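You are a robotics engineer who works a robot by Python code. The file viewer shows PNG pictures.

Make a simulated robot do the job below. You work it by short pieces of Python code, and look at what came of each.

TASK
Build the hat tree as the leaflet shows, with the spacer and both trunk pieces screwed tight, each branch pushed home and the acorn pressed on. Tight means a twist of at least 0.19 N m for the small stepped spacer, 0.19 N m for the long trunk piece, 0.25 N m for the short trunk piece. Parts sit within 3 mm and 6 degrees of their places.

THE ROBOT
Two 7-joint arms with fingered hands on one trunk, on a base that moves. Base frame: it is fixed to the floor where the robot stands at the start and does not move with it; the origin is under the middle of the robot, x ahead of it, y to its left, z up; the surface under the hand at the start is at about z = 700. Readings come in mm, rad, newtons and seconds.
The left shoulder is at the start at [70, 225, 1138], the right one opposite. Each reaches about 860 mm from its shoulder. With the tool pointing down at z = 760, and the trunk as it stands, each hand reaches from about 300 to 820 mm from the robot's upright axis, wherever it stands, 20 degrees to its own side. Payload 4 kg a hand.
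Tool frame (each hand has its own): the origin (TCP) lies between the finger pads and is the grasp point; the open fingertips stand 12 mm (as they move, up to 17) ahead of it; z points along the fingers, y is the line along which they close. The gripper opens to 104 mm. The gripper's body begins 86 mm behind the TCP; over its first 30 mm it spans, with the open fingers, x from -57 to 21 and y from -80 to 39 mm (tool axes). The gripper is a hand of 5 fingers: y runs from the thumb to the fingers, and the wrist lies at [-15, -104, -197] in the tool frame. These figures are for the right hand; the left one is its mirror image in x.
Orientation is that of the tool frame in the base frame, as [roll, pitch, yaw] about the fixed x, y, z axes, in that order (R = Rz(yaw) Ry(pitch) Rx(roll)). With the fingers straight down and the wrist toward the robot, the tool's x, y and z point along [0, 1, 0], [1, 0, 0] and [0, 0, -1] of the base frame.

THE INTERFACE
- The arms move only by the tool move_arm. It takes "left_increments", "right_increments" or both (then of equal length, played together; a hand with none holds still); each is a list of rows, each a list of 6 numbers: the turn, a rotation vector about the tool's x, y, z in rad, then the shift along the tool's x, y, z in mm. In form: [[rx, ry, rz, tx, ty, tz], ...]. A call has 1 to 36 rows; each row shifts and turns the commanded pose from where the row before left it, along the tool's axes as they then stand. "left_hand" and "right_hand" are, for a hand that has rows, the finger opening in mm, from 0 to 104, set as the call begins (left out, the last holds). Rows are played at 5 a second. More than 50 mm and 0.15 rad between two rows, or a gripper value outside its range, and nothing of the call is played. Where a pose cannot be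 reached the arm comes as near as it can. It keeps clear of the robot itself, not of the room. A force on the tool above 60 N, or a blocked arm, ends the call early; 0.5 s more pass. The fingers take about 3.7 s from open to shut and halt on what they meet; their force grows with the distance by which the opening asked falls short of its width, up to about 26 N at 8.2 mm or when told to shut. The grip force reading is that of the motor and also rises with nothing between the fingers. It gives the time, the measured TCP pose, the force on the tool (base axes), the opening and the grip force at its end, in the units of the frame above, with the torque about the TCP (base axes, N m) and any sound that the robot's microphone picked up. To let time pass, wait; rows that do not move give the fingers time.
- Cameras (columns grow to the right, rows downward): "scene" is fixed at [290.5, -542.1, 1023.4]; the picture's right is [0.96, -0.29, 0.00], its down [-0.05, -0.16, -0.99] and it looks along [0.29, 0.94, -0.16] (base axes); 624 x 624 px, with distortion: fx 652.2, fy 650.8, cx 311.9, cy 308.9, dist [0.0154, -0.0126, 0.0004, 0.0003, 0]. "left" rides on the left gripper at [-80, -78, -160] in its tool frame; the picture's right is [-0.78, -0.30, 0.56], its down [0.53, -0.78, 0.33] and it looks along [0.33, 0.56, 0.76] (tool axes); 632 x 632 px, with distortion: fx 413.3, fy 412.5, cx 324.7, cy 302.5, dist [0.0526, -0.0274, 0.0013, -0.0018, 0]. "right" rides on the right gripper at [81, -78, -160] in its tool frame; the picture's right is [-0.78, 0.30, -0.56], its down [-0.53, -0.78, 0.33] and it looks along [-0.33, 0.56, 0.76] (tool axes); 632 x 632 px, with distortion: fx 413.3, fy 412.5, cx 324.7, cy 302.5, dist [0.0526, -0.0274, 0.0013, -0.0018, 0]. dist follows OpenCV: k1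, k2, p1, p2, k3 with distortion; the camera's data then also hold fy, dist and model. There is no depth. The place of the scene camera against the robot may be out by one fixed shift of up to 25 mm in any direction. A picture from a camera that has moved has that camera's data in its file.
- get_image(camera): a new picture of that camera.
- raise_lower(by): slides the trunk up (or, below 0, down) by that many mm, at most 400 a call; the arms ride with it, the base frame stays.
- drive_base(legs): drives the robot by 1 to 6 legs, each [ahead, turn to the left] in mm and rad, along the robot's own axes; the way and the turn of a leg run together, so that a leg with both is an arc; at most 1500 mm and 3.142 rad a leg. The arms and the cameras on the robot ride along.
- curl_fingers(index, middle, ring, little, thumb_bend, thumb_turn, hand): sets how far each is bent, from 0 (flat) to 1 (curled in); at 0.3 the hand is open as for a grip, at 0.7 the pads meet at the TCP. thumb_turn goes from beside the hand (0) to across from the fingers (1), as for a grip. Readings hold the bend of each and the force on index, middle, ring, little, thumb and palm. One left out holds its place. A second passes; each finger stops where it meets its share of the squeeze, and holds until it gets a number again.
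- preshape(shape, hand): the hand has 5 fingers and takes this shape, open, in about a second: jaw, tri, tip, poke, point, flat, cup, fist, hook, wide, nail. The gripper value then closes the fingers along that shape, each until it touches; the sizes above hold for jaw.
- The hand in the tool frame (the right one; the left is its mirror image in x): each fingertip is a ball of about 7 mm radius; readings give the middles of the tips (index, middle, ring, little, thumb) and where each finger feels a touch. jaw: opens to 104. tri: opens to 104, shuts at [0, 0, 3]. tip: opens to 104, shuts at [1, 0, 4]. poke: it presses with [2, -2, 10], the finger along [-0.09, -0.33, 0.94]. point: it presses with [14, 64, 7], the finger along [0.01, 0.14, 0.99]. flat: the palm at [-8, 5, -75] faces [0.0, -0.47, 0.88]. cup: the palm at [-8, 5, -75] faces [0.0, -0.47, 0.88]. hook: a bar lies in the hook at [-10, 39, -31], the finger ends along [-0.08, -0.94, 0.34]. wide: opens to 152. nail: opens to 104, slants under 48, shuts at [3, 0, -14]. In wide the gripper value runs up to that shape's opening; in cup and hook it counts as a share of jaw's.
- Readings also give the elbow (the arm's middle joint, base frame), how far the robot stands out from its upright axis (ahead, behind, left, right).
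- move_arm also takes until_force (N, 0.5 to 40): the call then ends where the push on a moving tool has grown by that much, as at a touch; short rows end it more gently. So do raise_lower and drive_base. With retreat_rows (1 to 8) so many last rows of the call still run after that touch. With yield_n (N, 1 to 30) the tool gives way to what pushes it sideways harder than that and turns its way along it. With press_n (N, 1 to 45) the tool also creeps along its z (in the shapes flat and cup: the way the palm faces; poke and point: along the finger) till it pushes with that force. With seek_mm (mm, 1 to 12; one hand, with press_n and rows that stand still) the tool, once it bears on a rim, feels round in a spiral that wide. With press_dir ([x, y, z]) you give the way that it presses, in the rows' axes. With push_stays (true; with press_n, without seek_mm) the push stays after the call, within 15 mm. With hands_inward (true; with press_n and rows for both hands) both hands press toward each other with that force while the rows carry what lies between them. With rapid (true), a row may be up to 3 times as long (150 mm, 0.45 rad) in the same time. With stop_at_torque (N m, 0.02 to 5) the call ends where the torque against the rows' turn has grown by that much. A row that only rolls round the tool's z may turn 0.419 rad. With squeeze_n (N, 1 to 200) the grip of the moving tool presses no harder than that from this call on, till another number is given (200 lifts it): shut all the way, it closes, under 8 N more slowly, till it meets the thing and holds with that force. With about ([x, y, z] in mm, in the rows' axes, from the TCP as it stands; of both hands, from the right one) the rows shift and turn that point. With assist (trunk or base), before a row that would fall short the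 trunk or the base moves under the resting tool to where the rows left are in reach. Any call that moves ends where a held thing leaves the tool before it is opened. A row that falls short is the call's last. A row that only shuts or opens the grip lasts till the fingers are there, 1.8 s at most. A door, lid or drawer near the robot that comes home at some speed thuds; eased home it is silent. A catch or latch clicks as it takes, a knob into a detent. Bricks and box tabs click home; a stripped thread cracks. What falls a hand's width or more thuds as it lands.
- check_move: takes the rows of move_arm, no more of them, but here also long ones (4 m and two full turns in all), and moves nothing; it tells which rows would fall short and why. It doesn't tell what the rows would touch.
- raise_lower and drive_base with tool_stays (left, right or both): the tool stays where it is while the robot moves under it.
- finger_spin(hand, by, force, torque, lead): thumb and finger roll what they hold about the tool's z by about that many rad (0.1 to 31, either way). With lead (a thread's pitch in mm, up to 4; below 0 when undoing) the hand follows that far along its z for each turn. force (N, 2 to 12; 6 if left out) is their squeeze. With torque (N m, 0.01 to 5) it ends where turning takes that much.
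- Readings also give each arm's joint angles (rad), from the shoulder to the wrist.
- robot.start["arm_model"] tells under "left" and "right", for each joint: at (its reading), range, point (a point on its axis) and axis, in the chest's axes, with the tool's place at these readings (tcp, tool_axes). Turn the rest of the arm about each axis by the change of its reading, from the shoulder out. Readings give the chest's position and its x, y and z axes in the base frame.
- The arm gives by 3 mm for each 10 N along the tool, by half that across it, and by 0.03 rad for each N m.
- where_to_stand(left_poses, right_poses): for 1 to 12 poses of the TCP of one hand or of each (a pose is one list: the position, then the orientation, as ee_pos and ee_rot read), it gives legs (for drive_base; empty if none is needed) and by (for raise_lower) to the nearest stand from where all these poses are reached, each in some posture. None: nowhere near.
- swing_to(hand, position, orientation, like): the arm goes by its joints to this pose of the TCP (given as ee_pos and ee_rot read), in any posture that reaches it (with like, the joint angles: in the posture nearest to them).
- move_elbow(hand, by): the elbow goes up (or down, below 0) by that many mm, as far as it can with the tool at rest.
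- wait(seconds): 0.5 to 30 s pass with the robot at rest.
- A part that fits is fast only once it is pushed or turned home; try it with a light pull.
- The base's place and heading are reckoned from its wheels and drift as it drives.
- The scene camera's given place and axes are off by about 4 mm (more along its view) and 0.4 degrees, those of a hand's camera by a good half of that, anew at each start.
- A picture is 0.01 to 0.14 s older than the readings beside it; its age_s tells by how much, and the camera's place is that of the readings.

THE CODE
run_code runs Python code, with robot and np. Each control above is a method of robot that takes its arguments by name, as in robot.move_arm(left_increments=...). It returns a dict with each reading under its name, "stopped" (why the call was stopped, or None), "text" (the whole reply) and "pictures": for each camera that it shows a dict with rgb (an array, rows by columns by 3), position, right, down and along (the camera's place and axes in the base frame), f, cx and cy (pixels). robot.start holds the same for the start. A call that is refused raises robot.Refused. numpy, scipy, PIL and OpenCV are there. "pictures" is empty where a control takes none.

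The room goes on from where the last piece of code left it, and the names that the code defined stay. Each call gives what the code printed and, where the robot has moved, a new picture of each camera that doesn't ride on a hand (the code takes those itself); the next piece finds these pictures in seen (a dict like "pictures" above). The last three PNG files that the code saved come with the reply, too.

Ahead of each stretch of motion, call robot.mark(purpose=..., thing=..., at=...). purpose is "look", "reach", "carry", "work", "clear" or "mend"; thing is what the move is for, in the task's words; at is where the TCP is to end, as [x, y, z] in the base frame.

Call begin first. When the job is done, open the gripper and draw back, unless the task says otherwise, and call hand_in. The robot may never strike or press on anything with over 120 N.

Request:
begin()

```text
The code runs in /workdir/runs/start0.
time: 0.0
left_ee_pos: [478.3, 379.5, 1030.8]
left_ee_rot: [3.14, 0.001, 1.572]
left_wrist_force: [0.2, 0.7, 0.1]
left_wrist_torque: [0.01, 0.0, 0.04]
left_opening: 103.9
left_grip_force: 0.1
left_shape: jaw
left_bend: [0.3, 0.3, 0.3, 0.3, 0.3, 0.97]
left_finger forces: [0.0, 0.1, 0.1, 0.0, 0.0, 0.0]
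left_fingertips: [[-6.3, 58.3, 2.9], [10.7, 58.9, 4.3], [28.1, 60.2, -0.4], [43.1, 56.6, -19.4], [-0.5, -58.9, 2.3]]
left_joint angles: [0.611, 0.997, 0.024, 2.079, 1.049, -1.824, 0.422]
left_elbow: [188.7, 501.9, 1001.3]
right_ee_pos: [496.8, -107.9, 1064.1]
right_ee_rot: [3.139, 0.001, 1.571]
right_wrist_force: [0.5, 0.6, 0.8]
right_wrist_torque: [-0.02, 0.01, 0.0]
right_opening: 104.0
right_grip_force: 0.0
right_shape: jaw
right_bend: [0.3, 0.3, 0.3, 0.3, 0.3, 0.97]
right_finger forces: [0.0, 0.0, 0.1, 0.0, 0.0, 0.1]
right_fingertips: [[6.8, 57.3, 2.1], [-10.6, 60.0, 3.9], [-28.0, 58.5, -0.1], [-42.7, 57.5, -19.9], [0.0, -59.1, 2.2]]
right_joint angles: [1.449, 0.583, -0.998, 2.072, 1.042, -1.916, 1.21]
right_elbow: [354.2, -394.8, 1113.1]
trunk travel left (down, up): [-633.0, 307.0]
robot x, y, heading: [0.7, 2.6, 0.0]
stands out: [573.0, 270.0, 581.0, 468.0]
chest position: [0.7, -0.5, 1137.6]
chest axes: [[1.0, 0.0, -0.0002], [0.0, 1.0, -0.0001], [0.0002, 0.0001, 1.0]]
at 0 s; pictures: scene
```

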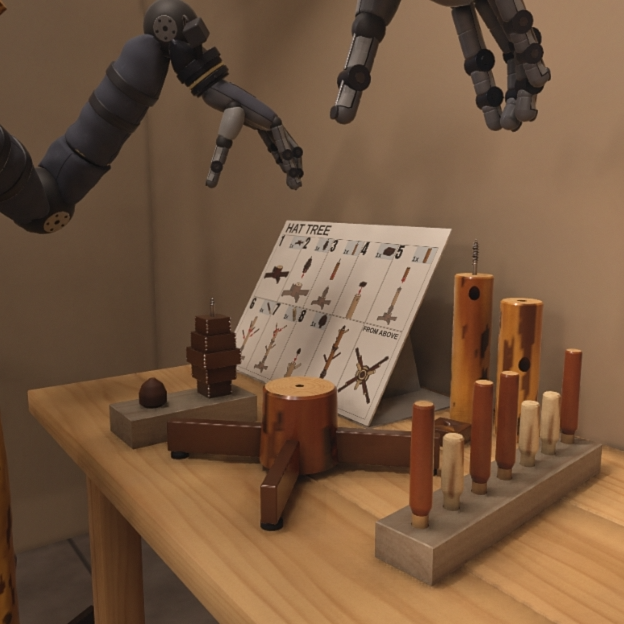

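```python
from PIL import Image
import cv2, os, json
print(os.getcwd(), os.listdir('.'))
print(robot.start.keys())
print(robot.start['arm_model'])
P={}
for c in ['scene','left','right']:
    r=robot.get_image(camera=c)
    p=r['pictures'][c]
    P[c]=p
    print({k:v for k,v in p.items() if k!='rgb'})
    Image.fromarray(p['rgb']).resize((1248,1248),Image.LANCZOS).save(f'{c}0.png')
print(r['text'])
```

```text
/workdir/runs/start0 ['now.json', '.link', '.new', '.mark', '.shown', 'printed.txt', 'pics']
dict_keys(['stopped', 'text', 'time', 'left_ee_pos', 'left_ee_rot', 'left_wrist_force', 'left_wrist_torque', 'left_opening', 'left_grip_force', 'left_shape', 'left_bend', 'left_finger forces', 'left_fingertips', 'left_joint angles', 'left_elbow', 'right_ee_pos', 'right_ee_rot', 'right_wrist_force', 'right_wrist_torque', 'right_opening', 'right_grip_force', 'right_shape', 'right_bend', 'right_finger forces', 'right_fingertips', 'right_joint angles', 'right_elbow', 'trunk travel left (down, up)', 'robot x, y, heading', 'stands out', 'chest position', 'chest axes', 'pictures', 'arm_model'])
{'left': {'at': [0.61069, 0.99641, 0.02461, 2.07834, 1.04964, -1.82457, 0.42272], 'range': [[-1.15192, 2.96706], [-0.40143, 2.56563], [-2.56563, 2.56563], [0.03491, 2.51327], [-2.86234, 2.86234], [-2.00713, 2.00713], [-3.00197, 3.00197]], 'point': [[69.8, 154.9, 0.1], [69.8, 224.9, 0.1], [100.7, 308.0, -44.0], [188.8, 502.2, -135.0], [257.0, 477.7, -64.4], [373.8, 394.1, 90.0], [406.9, 394.1, 46.1]], 'axis': [[0.0, -1.0, -0.0001], [0.8192, -0.0001, 0.5735], [-0.3116, -0.8395, 0.445], [0.5014, -0.5431, -0.6735], [-0.5539, 0.3964, -0.7321], [-0.3267, -0.9123, -0.2468], [-0.6022, -0.0003, 0.7983]], 'slides': [False, False, False, False, False, False, False], 'tcp': [478.4, 379.1, -107.2], 'tool_axes':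 [[-0.0008, 1.0, -0.0002], [1.0, 0.0008, 0.0005], [0.0005, -0.0002, -1.0]]}, 'right': {'at': [1.4488, 0.58294, -0.9978, 2.07223, 1.04161, -1.91707, 1.20916], 'range': [[-1.15192, 2.96706], [-0.40143, 2.56563], [-2.56563, 2.56563], [0.03491, 2.51327], [-2.86234, 2.86234], [-2.00713, 2.00713], [-3.00197, 3.00197]], 'point': [[69.8, -155.1, 0.1], [69.8, -225.1, 0.1], [151.8, -279.6, -10.0], [353.8, -392.8, -23.8], [379.5, -308.4, 25.8], [392.6, -123.0, 125.2], [425.6, -123.0, 81.3]], 'axis': [[0.0, -1.0, -0.0001], [-0.1214, 0.0001, -0.9926], [0.8286, -0.5505, -0.1014], [-0.1942, -0.4527, 0.8703], [0.062, 0.8797, 0.4714], [0.7471, -0.3541, 0.5626], [0.6015, -0.0002, -0.7989]], 'slides': [False, False, False, False, False, False, False], 'tcp': [496.9, -108.0, -72.1], 'tool_axes': [[0.0004, 1.0, 0.0001], [1.0, -0.0004, -0.0004], [-0.0004, 0.0001, -1.0]]}}
{'position': array([ 290.5, -542.1, 1023.4]), 'right': array([ 0.9563, -0.2923,  0.    ]), 'down': array([-0.048 , -0.1572, -0.9864]), 'along': array([ 0.2883,  0.9433, -0.1644]), 'f': 652.2, 'cx': 311.9, 'cy': 308.9, 'fy': 650.8, 'dist': array([ 0.0154, -0.0126,  0.0004,  0.0003,  0.    ]), 'model': 'radial', 'age_s': 0.062}
{'position': array([ 400.9,  298. , 1189.5]), 'right': array([-0.2946, -0.7773, -0.5559]), 'down': array([-0.7774,  0.5332, -0.3336]), 'along': array([ 0.5557,  0.3339, -0.7614]), 'f': 413.3, 'cx': 324.7, 'cy': 302.5, 'fy': 412.5, 'dist': array([ 0.0526, -0.0274,  0.0013, -0.0018,  0.    ]), 'model': 'radial', 'age_s': 0.035}
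{'position': array([ 418.8,  -27.5, 1224.5]), 'right': array([ 0.2945, -0.776 ,  0.5578]), 'down': array([-0.7771, -0.5342, -0.3329]), 'along': array([ 0.5562, -0.3354, -0.7604]), 'f': 413.3, 'cx': 324.7, 'cy': 302.5, 'fy': 412.5, 'dist': array([ 0.0526, -0.0274,  0.0013, -0.0018,  0.    ]), 'model': 'radial', 'age_s': 0.042}
taken
at 0 s; pictures: scene0.png, left0.png, right0.png
```

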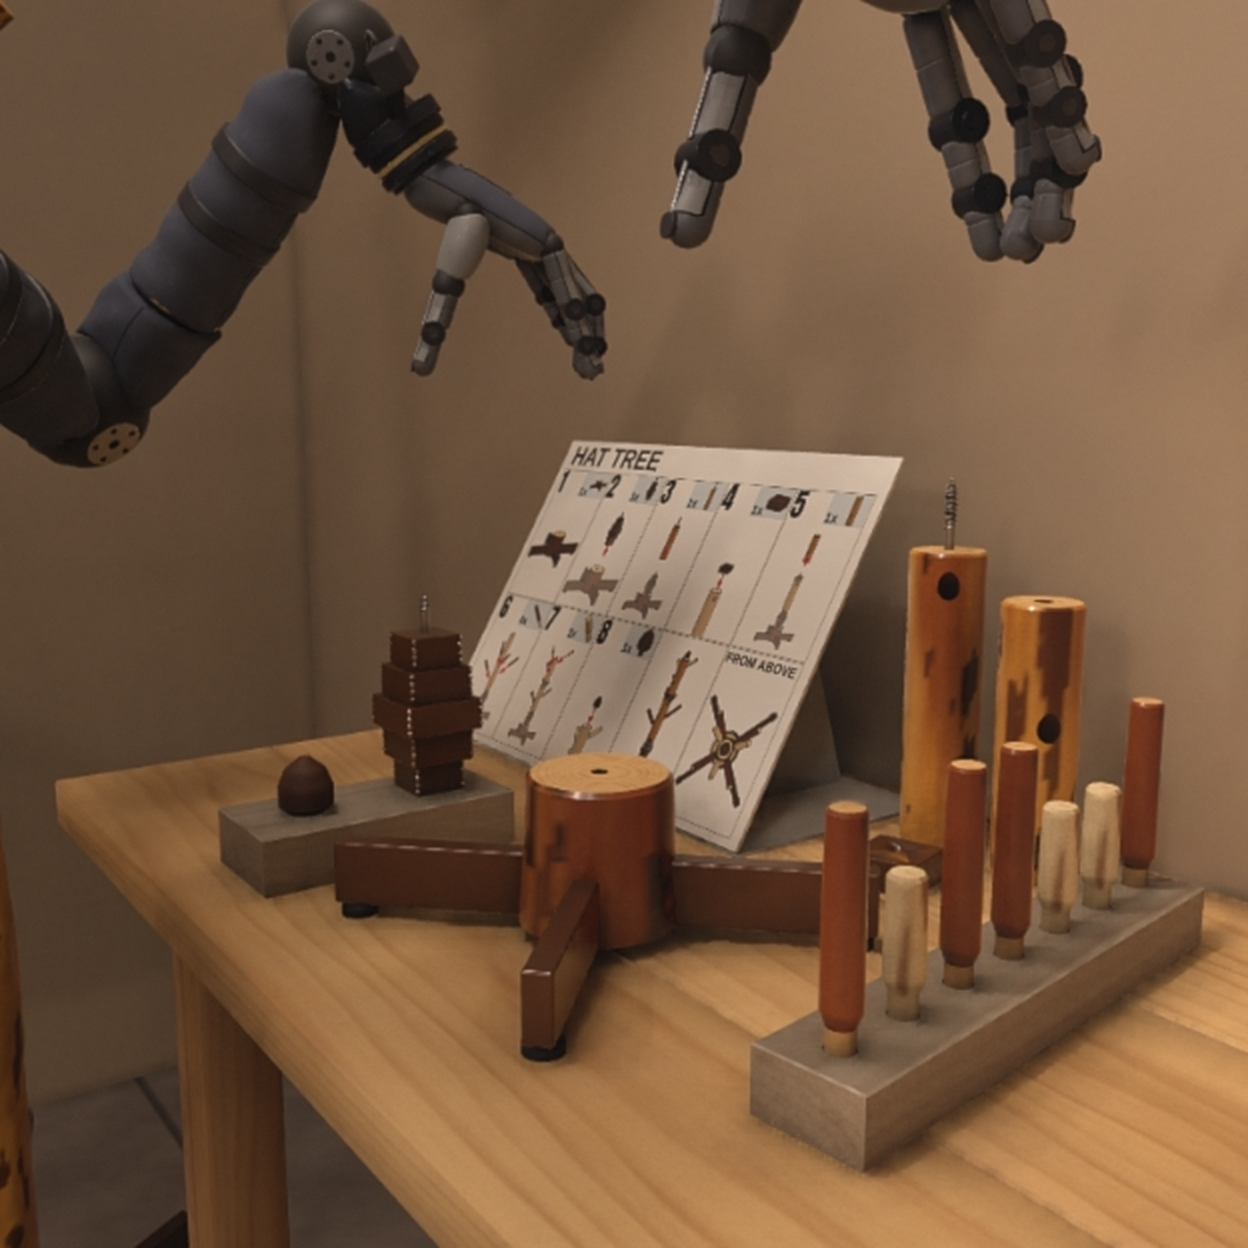

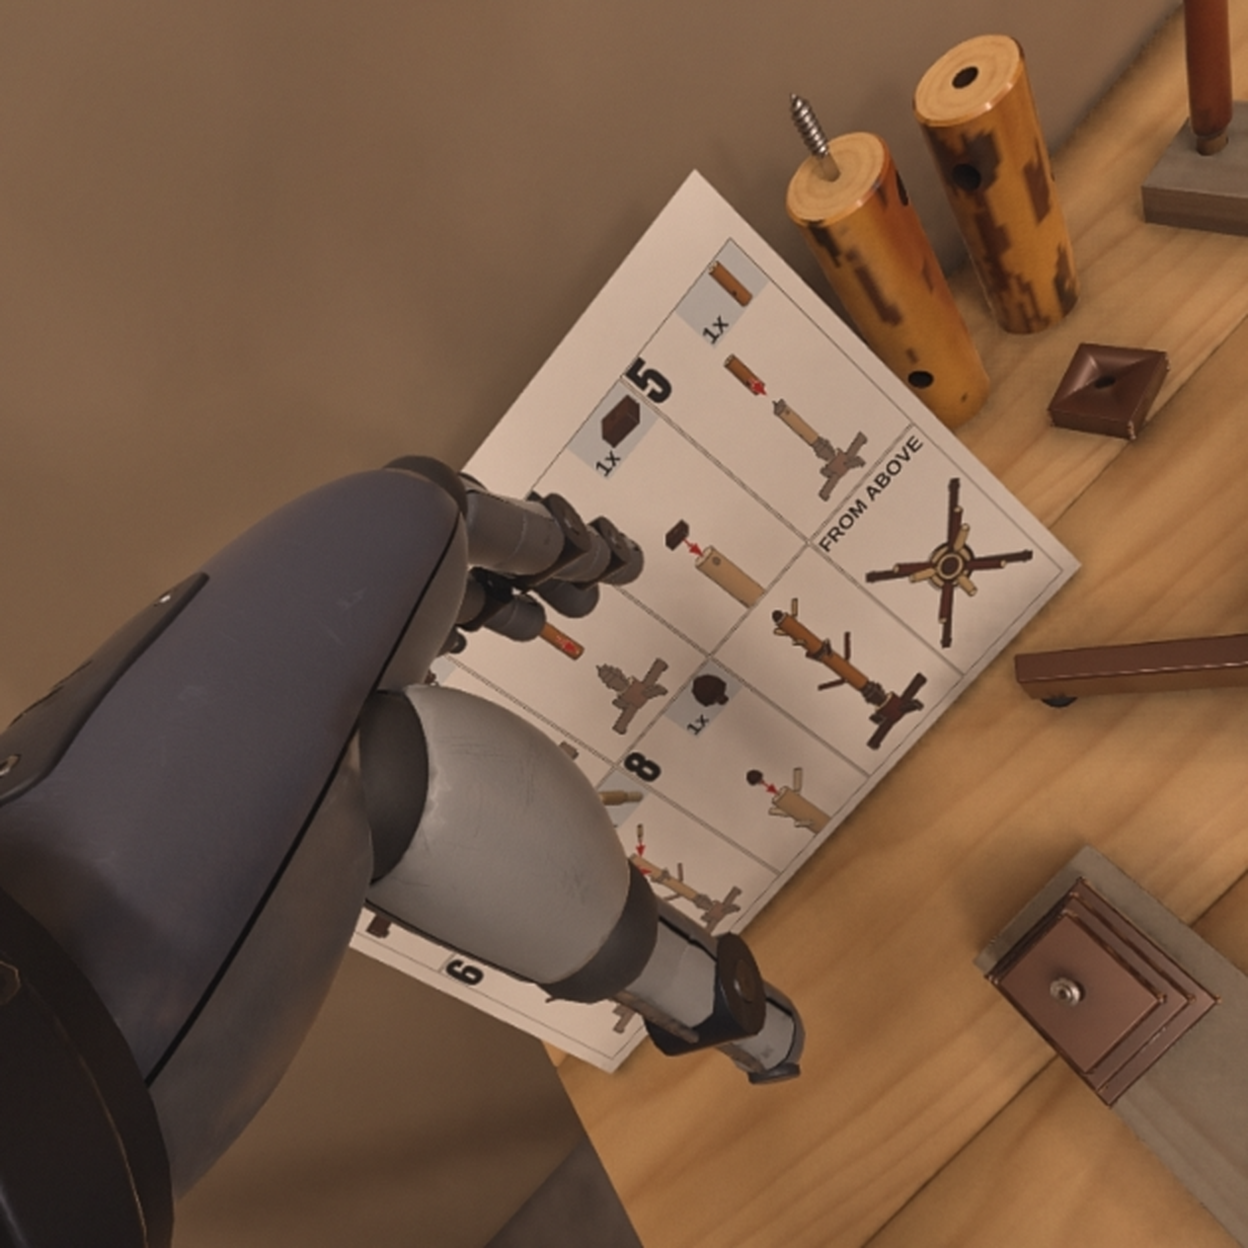

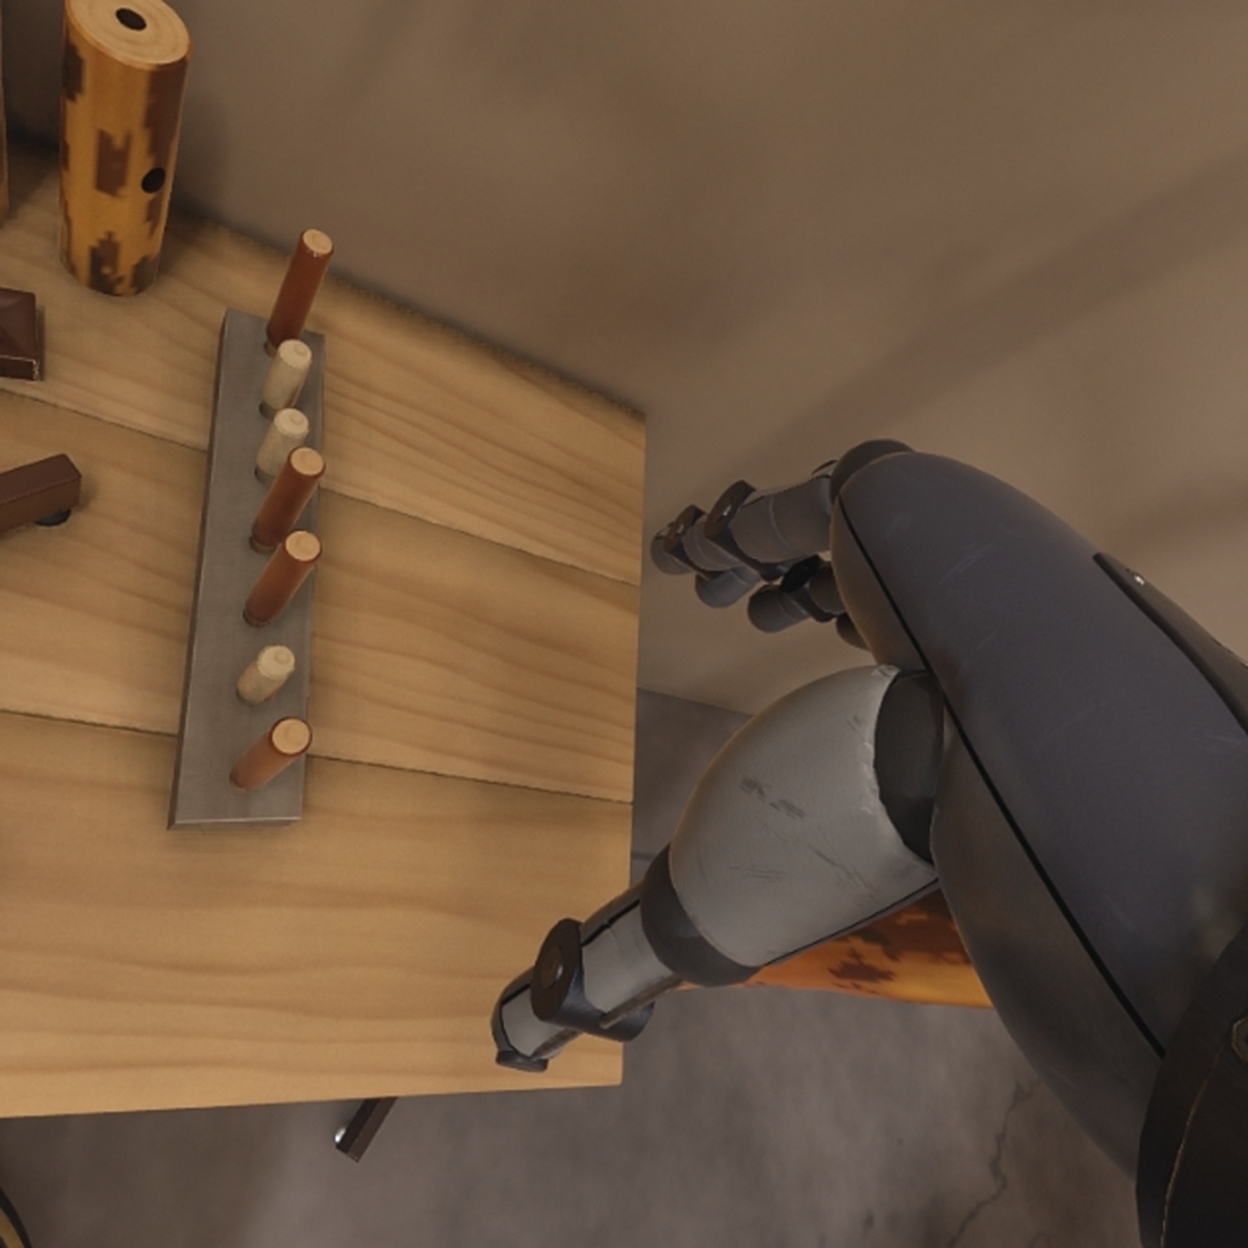

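```python
def grab(c,n=1):
    ims=[]
    for i in range(n):
        r=robot.get_image(camera=c); p=r['pictures'][c]; ims.append(p['rgb'].astype(float))
    p=dict(p); p['rgb']=np.clip(np.mean(ims,0),0,255).astype(np.uint8); return p
S0=grab('scene',6); L0=grab('left',6); R0=grab('right',6)
def crop(p,x0,y0,x1,y1,name,s=None,grid=True):
    im=p['rgb'] if isinstance(p,dict) else p
    if s is None: s=int(1200/max(x1-x0,y1-y0))
    c=cv2.resize(im[y0:y1,x0:x1],None,fx=s,fy=s,interpolation=cv2.INTER_CUBIC)
    if grid:
        st=10 if max(x1-x0,y1-y0)<=160 else 20 if max(x1-x0,y1-y0)<=320 else 50
        for x in range((x0//st+1)*st,x1,st):
            X=int((x-x0+.5)*s); cv2.line(c,(X,0),(X,10),(255,255,0),1); cv2.putText(c,str(x),(X-12,22),0,0.4,(255,255,0),1)
            for y in range((y0//st+1)*st,y1,st):
                Y=int((y-y0+.5)*s); cv2.circle(c,(X,Y),1,(0,255,255),-1)
        for y in range((y0//st+1)*st,y1,st):
            Y=int((y-y0+.5)*s); cv2.line(c,(0,Y),(10,Y),(255,255,0),1); cv2.putText(c,str(y),(12,Y+4),0,0.4,(255,255,0),1)
    Image.fromarray(c).save(name); return c
src=np.float32([[286,220],[451,229],[369,425],[228,366]])
dst=np.float32([[0,0],[1400,0],[1400,1000],[0,1000]])
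H=cv2.getPerspectiveTransform(src,dst)
Image.fromarray(cv2.warpPerspective(S0['rgb'],H,(1400,1000),flags=cv2.INTER_CUBIC)).save('a.png')
im=cv2.resize(L0['rgb'],None,fx=4,fy=4,interpolation=cv2.INTER_CUBIC)
M=cv2.getRotationMatrix2D((1500,1250),-50,1); M[:,2]+=[-700,-500]
Image.fromarray(cv2.warpAffine(im,M,(1600,1400),flags=cv2.INTER_CUBIC)).save('b.png')
```

```text
at 0 s; pictures: a.png, b.png
```

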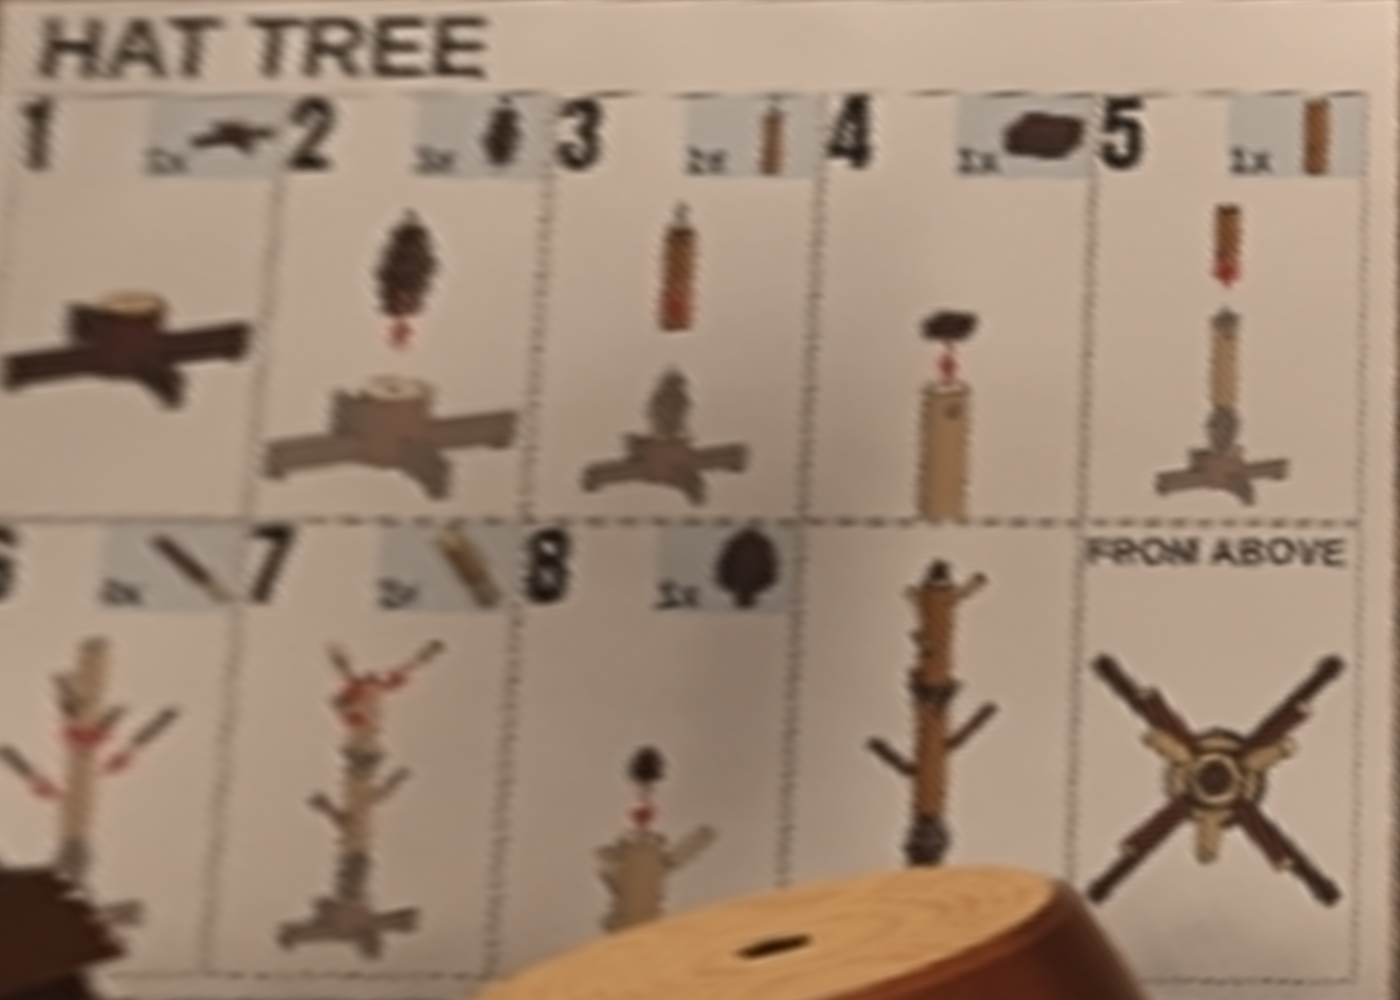

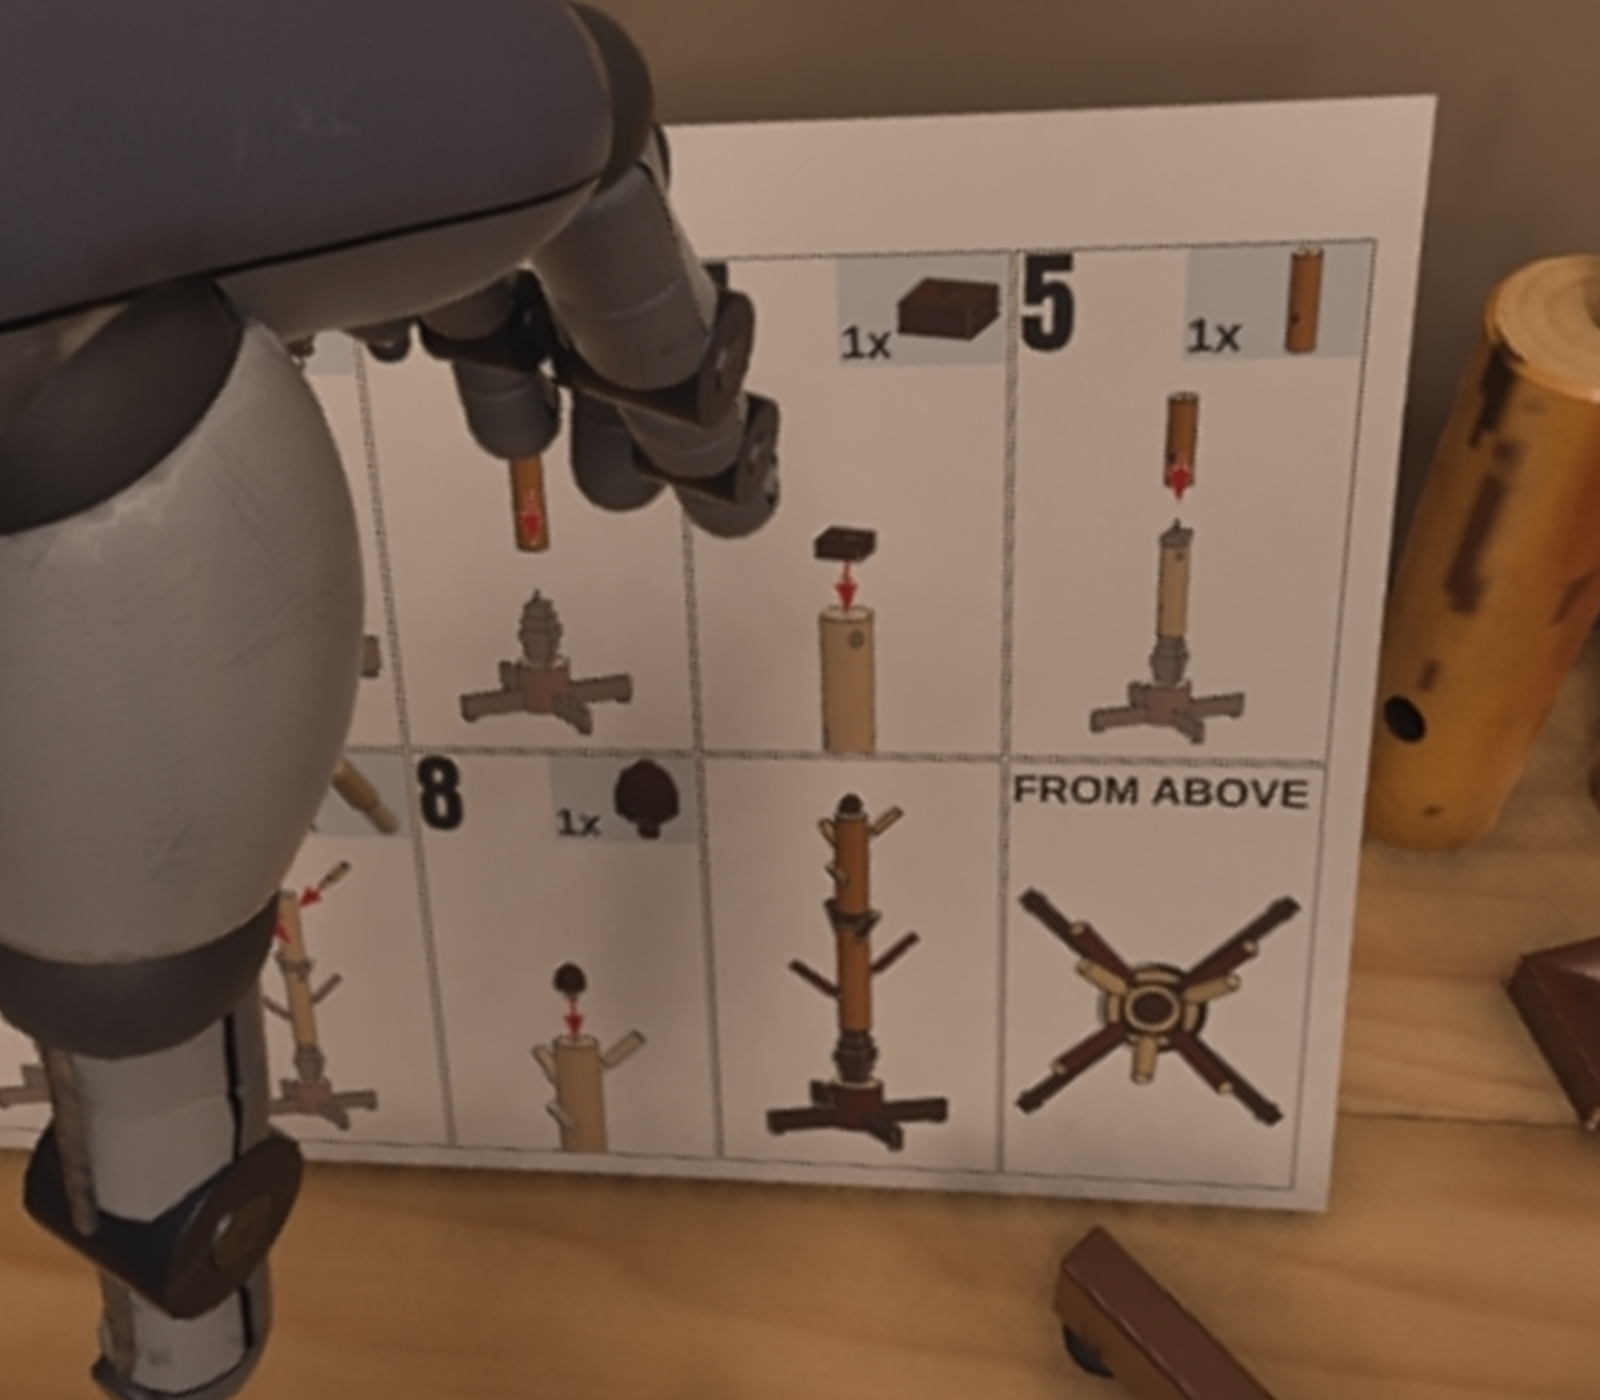

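```python
crop(S0,100,280,340,540,'a.png')
crop(S0,400,225,620,540,'b.png')
crop(L0,380,0,632,240,'c.png')
```

```text
at 0 s; pictures: a.png, b.png, c.png
```

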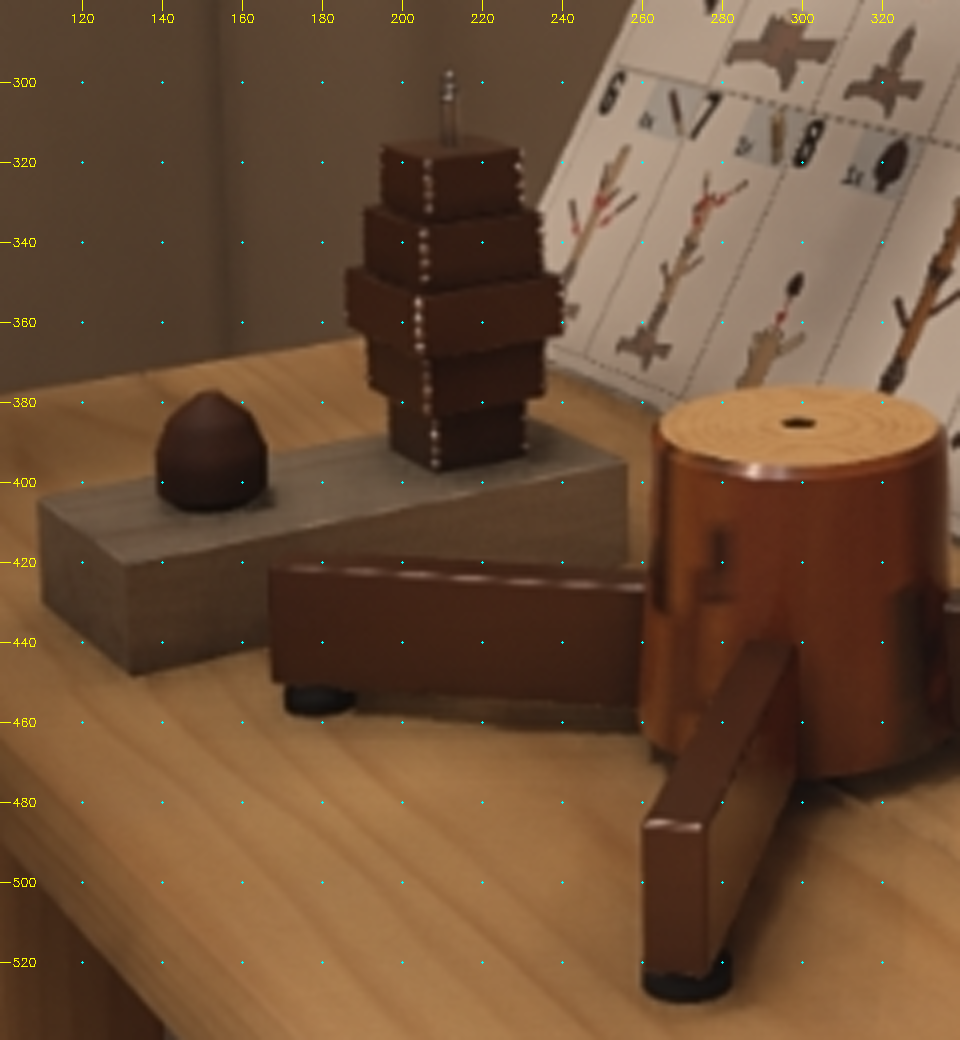

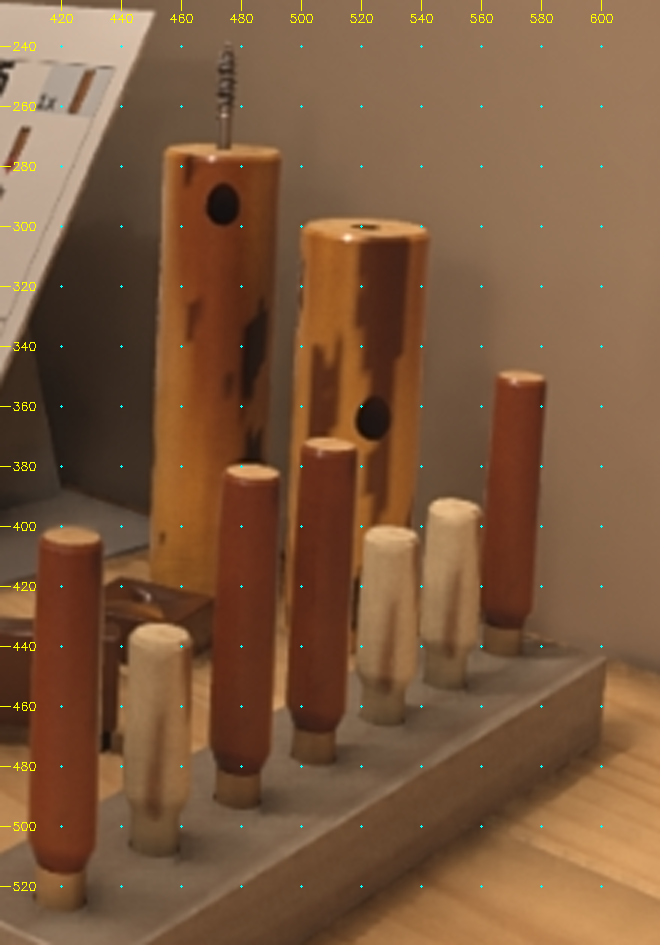

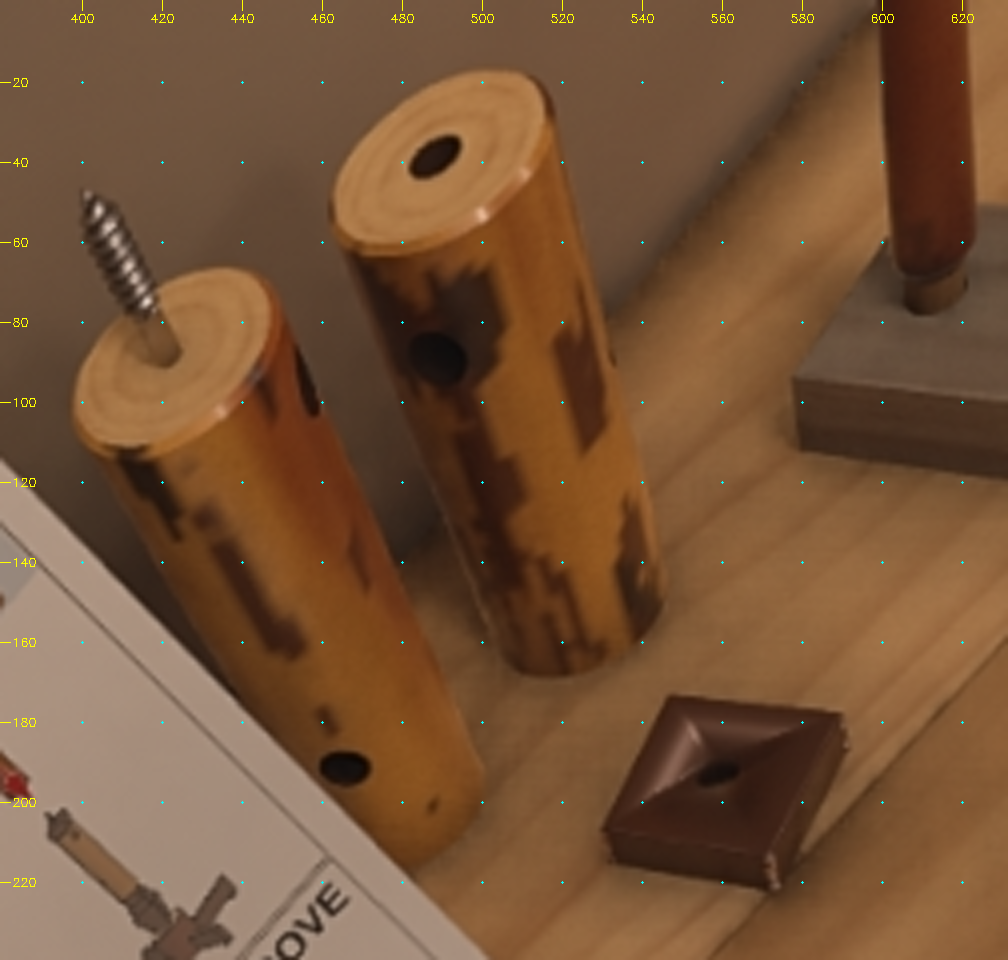

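```python
from scipy.spatial.transform import Rotation as Rot
from scipy.optimize import least_squares
np.set_printoptions(precision=2,suppress=True,linewidth=150)
def Kd(p): return np.array([[p['f'],0,p['cx']],[0,p['fy'],p['cy']],[0,0,1.]]),np.array(p['dist'],float)
def camR(p):
    M=np.array([p['right'],p['down'],p['along']],float).T
    u,s,v=np.linalg.svd(M); return u@v
CORR={'scene':np.zeros(6),'left':np.zeros(6),'right':np.zeros(6)}
S0['name']='scene';L0['name']='left';R0['name']='right'
def pose(p,corr=None):
    c=(corr or CORR)[p['name']]; R=camR(p)
    return R@Rot.from_rotvec(c[:3]).as_matrix(), np.array(p['position'],float)+R@c[3:]
def proj(p,X,corr=None):
    R,t=pose(p,corr); K,d=Kd(p); X=np.array(X,float)
    Y=(X.reshape(-1,3)-t)@R
    uv=cv2.projectPoints(Y,np.zeros(3),np.zeros(3),K,d)[0].reshape(-1,2)
    return uv[0] if X.ndim==1 else uv
def ray(p,uv):
    R,t=pose(p); K,d=Kd(p)
    n=cv2.undistortPoints(np.array([[uv]],float),K,d)[0,0]
    v=R@np.array([n[0],n[1],1.]); return t,v/np.linalg.norm(v)
def onz(p,uv,z):
    o,v=ray(p,uv); return o+v*(z-o[2])/v[2]
def tri(*obs):
    A=np.zeros((3,3));b=np.zeros(3)
    for p,uv in obs:
        o,v=ray(p,uv); M=np.eye(3)-np.outer(v,v);A+=M;b+=M@o
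    X=np.linalg.solve(A,b)
    X=least_squares(lambda X:np.concatenate([proj(p,X)-uv for p,uv in obs]),X).x
    return X,[np.round(proj(p,X)-uv,1).tolist() for p,uv in obs]
_g=grab
def grab(c,n=3):
    p=_g(c,n); p['name']=c; return p
crop(R0,0,0,200,200,'a.png')
crop(R0,0,200,220,420,'b.png')
crop(L0,470,400,632,562,'c.png')
```

```text
at 0 s; pictures: a.png, b.png, c.png
```

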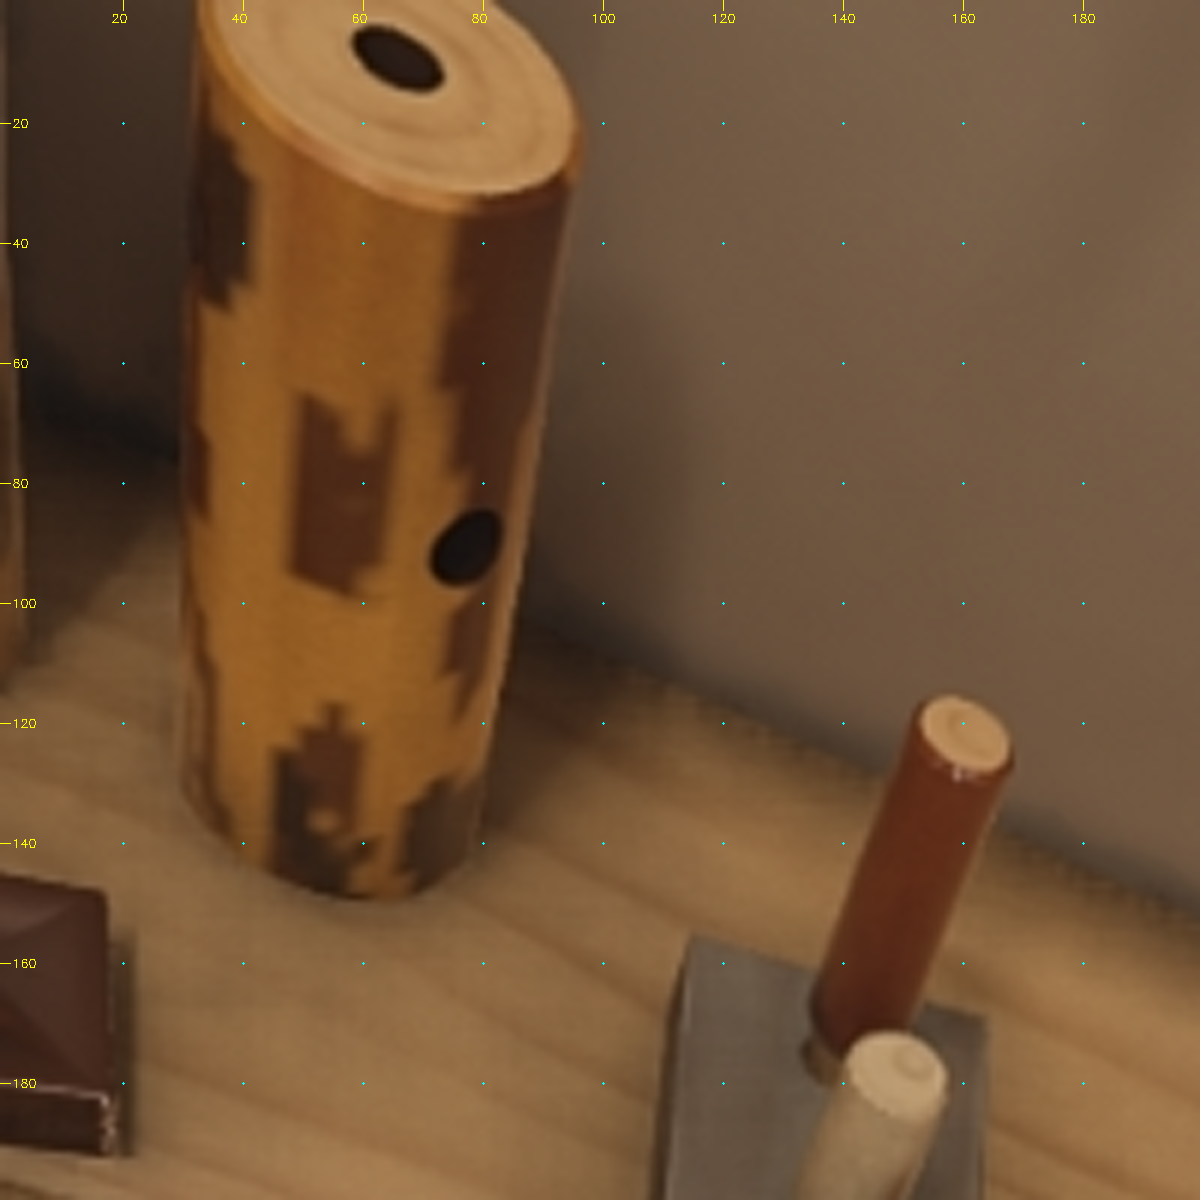

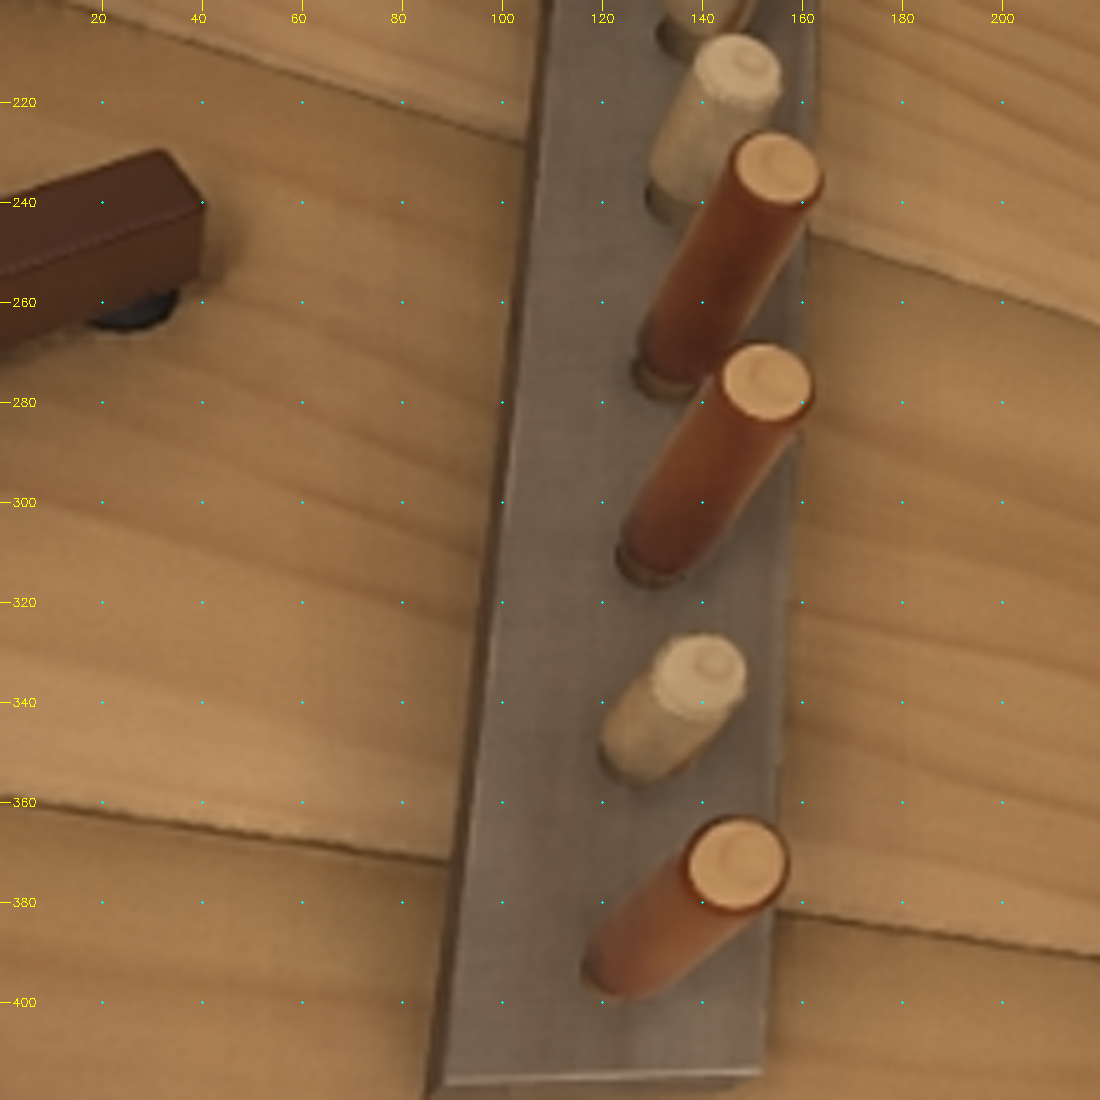

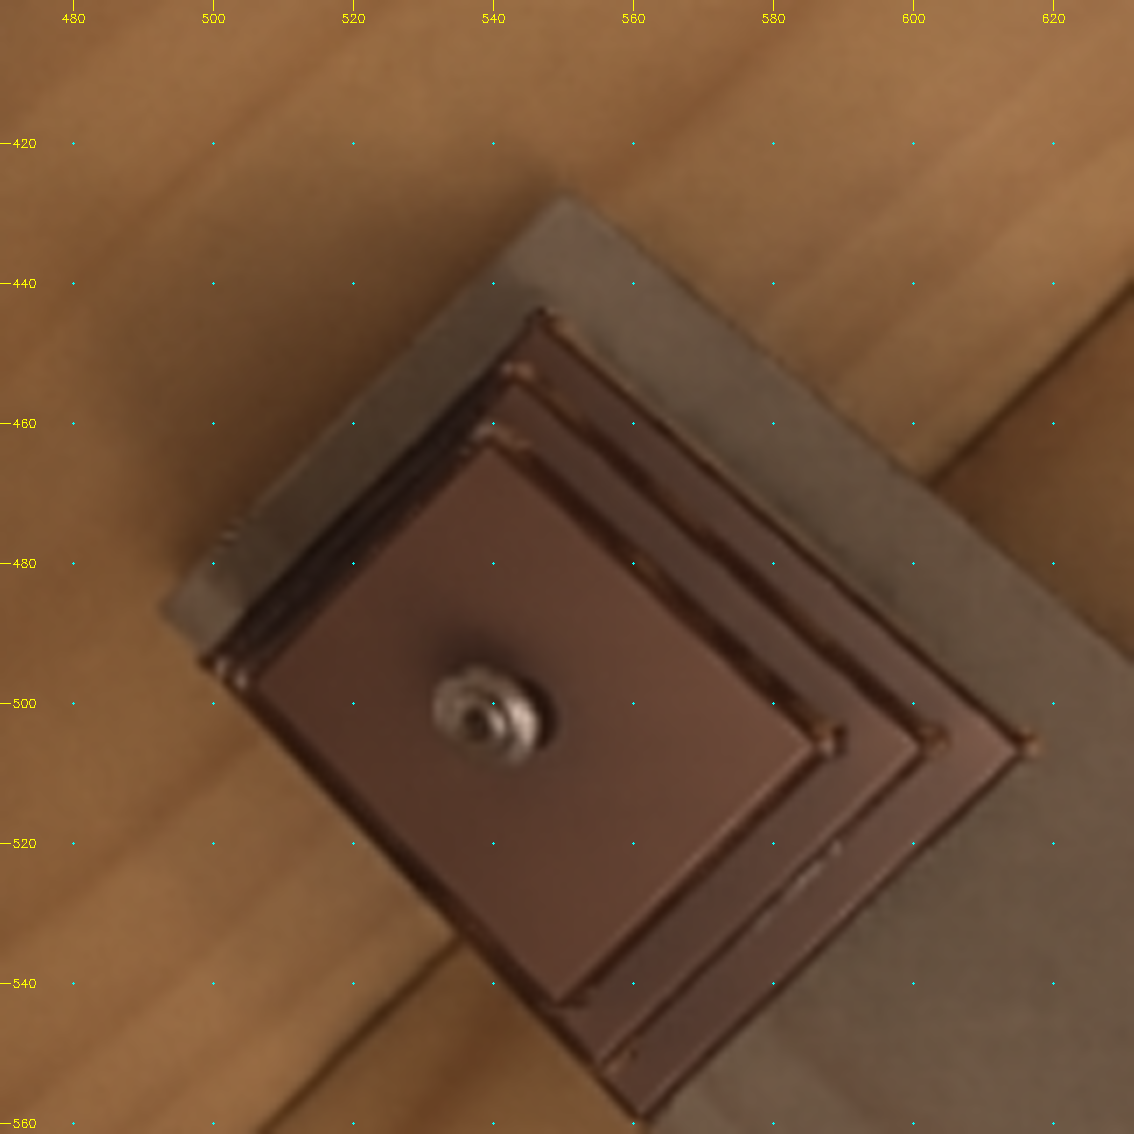

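```python
def Rm(rpy): return Rot.from_euler('xyz',rpy).as_matrix()
st=robot.start
def tips(r,h): return np.array(r[h+'_fingertips'])@Rm(r[h+'_ee_rot']).T+np.array(r[h+'_ee_pos'])
def cropm(p,x0,y0,x1,y1,name,pts=(),lines=(),s=None,gain=1.0):
    x0=max(0,int(x0));y0=max(0,int(y0));x1=min(p['rgb'].shape[1],int(x1));y1=min(p['rgb'].shape[0],int(y1))
    if s is None: s=int(1200/max(x1-x0,y1-y0))
    im=p['rgb'] if gain==1 else (255*np.clip(p['rgb']/255.,0,1)**(1/gain)).astype(np.uint8)
    c=crop(im,x0,y0,x1,y1,name,s=s)
    f=lambda u:(int(round((u[0]-x0+.5)*s)),int(round((u[1]-y0+.5)*s)))
    for X in pts:
        cv2.drawMarker(c,f(proj(p,X)),(0,255,0),cv2.MARKER_CROSS,12,1)
    for Ln in lines:
        U=proj(p,np.array(Ln))
        for a,b in zip(U[:-1],U[1:]): cv2.line(c,f(a),f(b),(0,255,0),1,cv2.LINE_AA)
    Image.fromarray(c).save(name)
cropm(S0,320,20,560,150,'a.png',tips(st,'right'))
cropm(S0,190,120,320,200,'b.png',tips(st,'left'))
cropm(L0,220,220,420,560,'c.png',tips(st,'left'))
print(proj(S0,tips(st,'right')),proj(S0,tips(st,'left')))
```

```text
[[477.64 147.57]
 [493.74 148.33]
 [506.07 140.43]
 [518.86 107.88]
 [332.22 143.57]] [[289.41 197.17]
 [286.77 198.21]
 [284.58 195.04]
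 [279.59 182.25]
 [206.7  196.74]]
at 0 s; pictures: a.png, b.png, c.png
```

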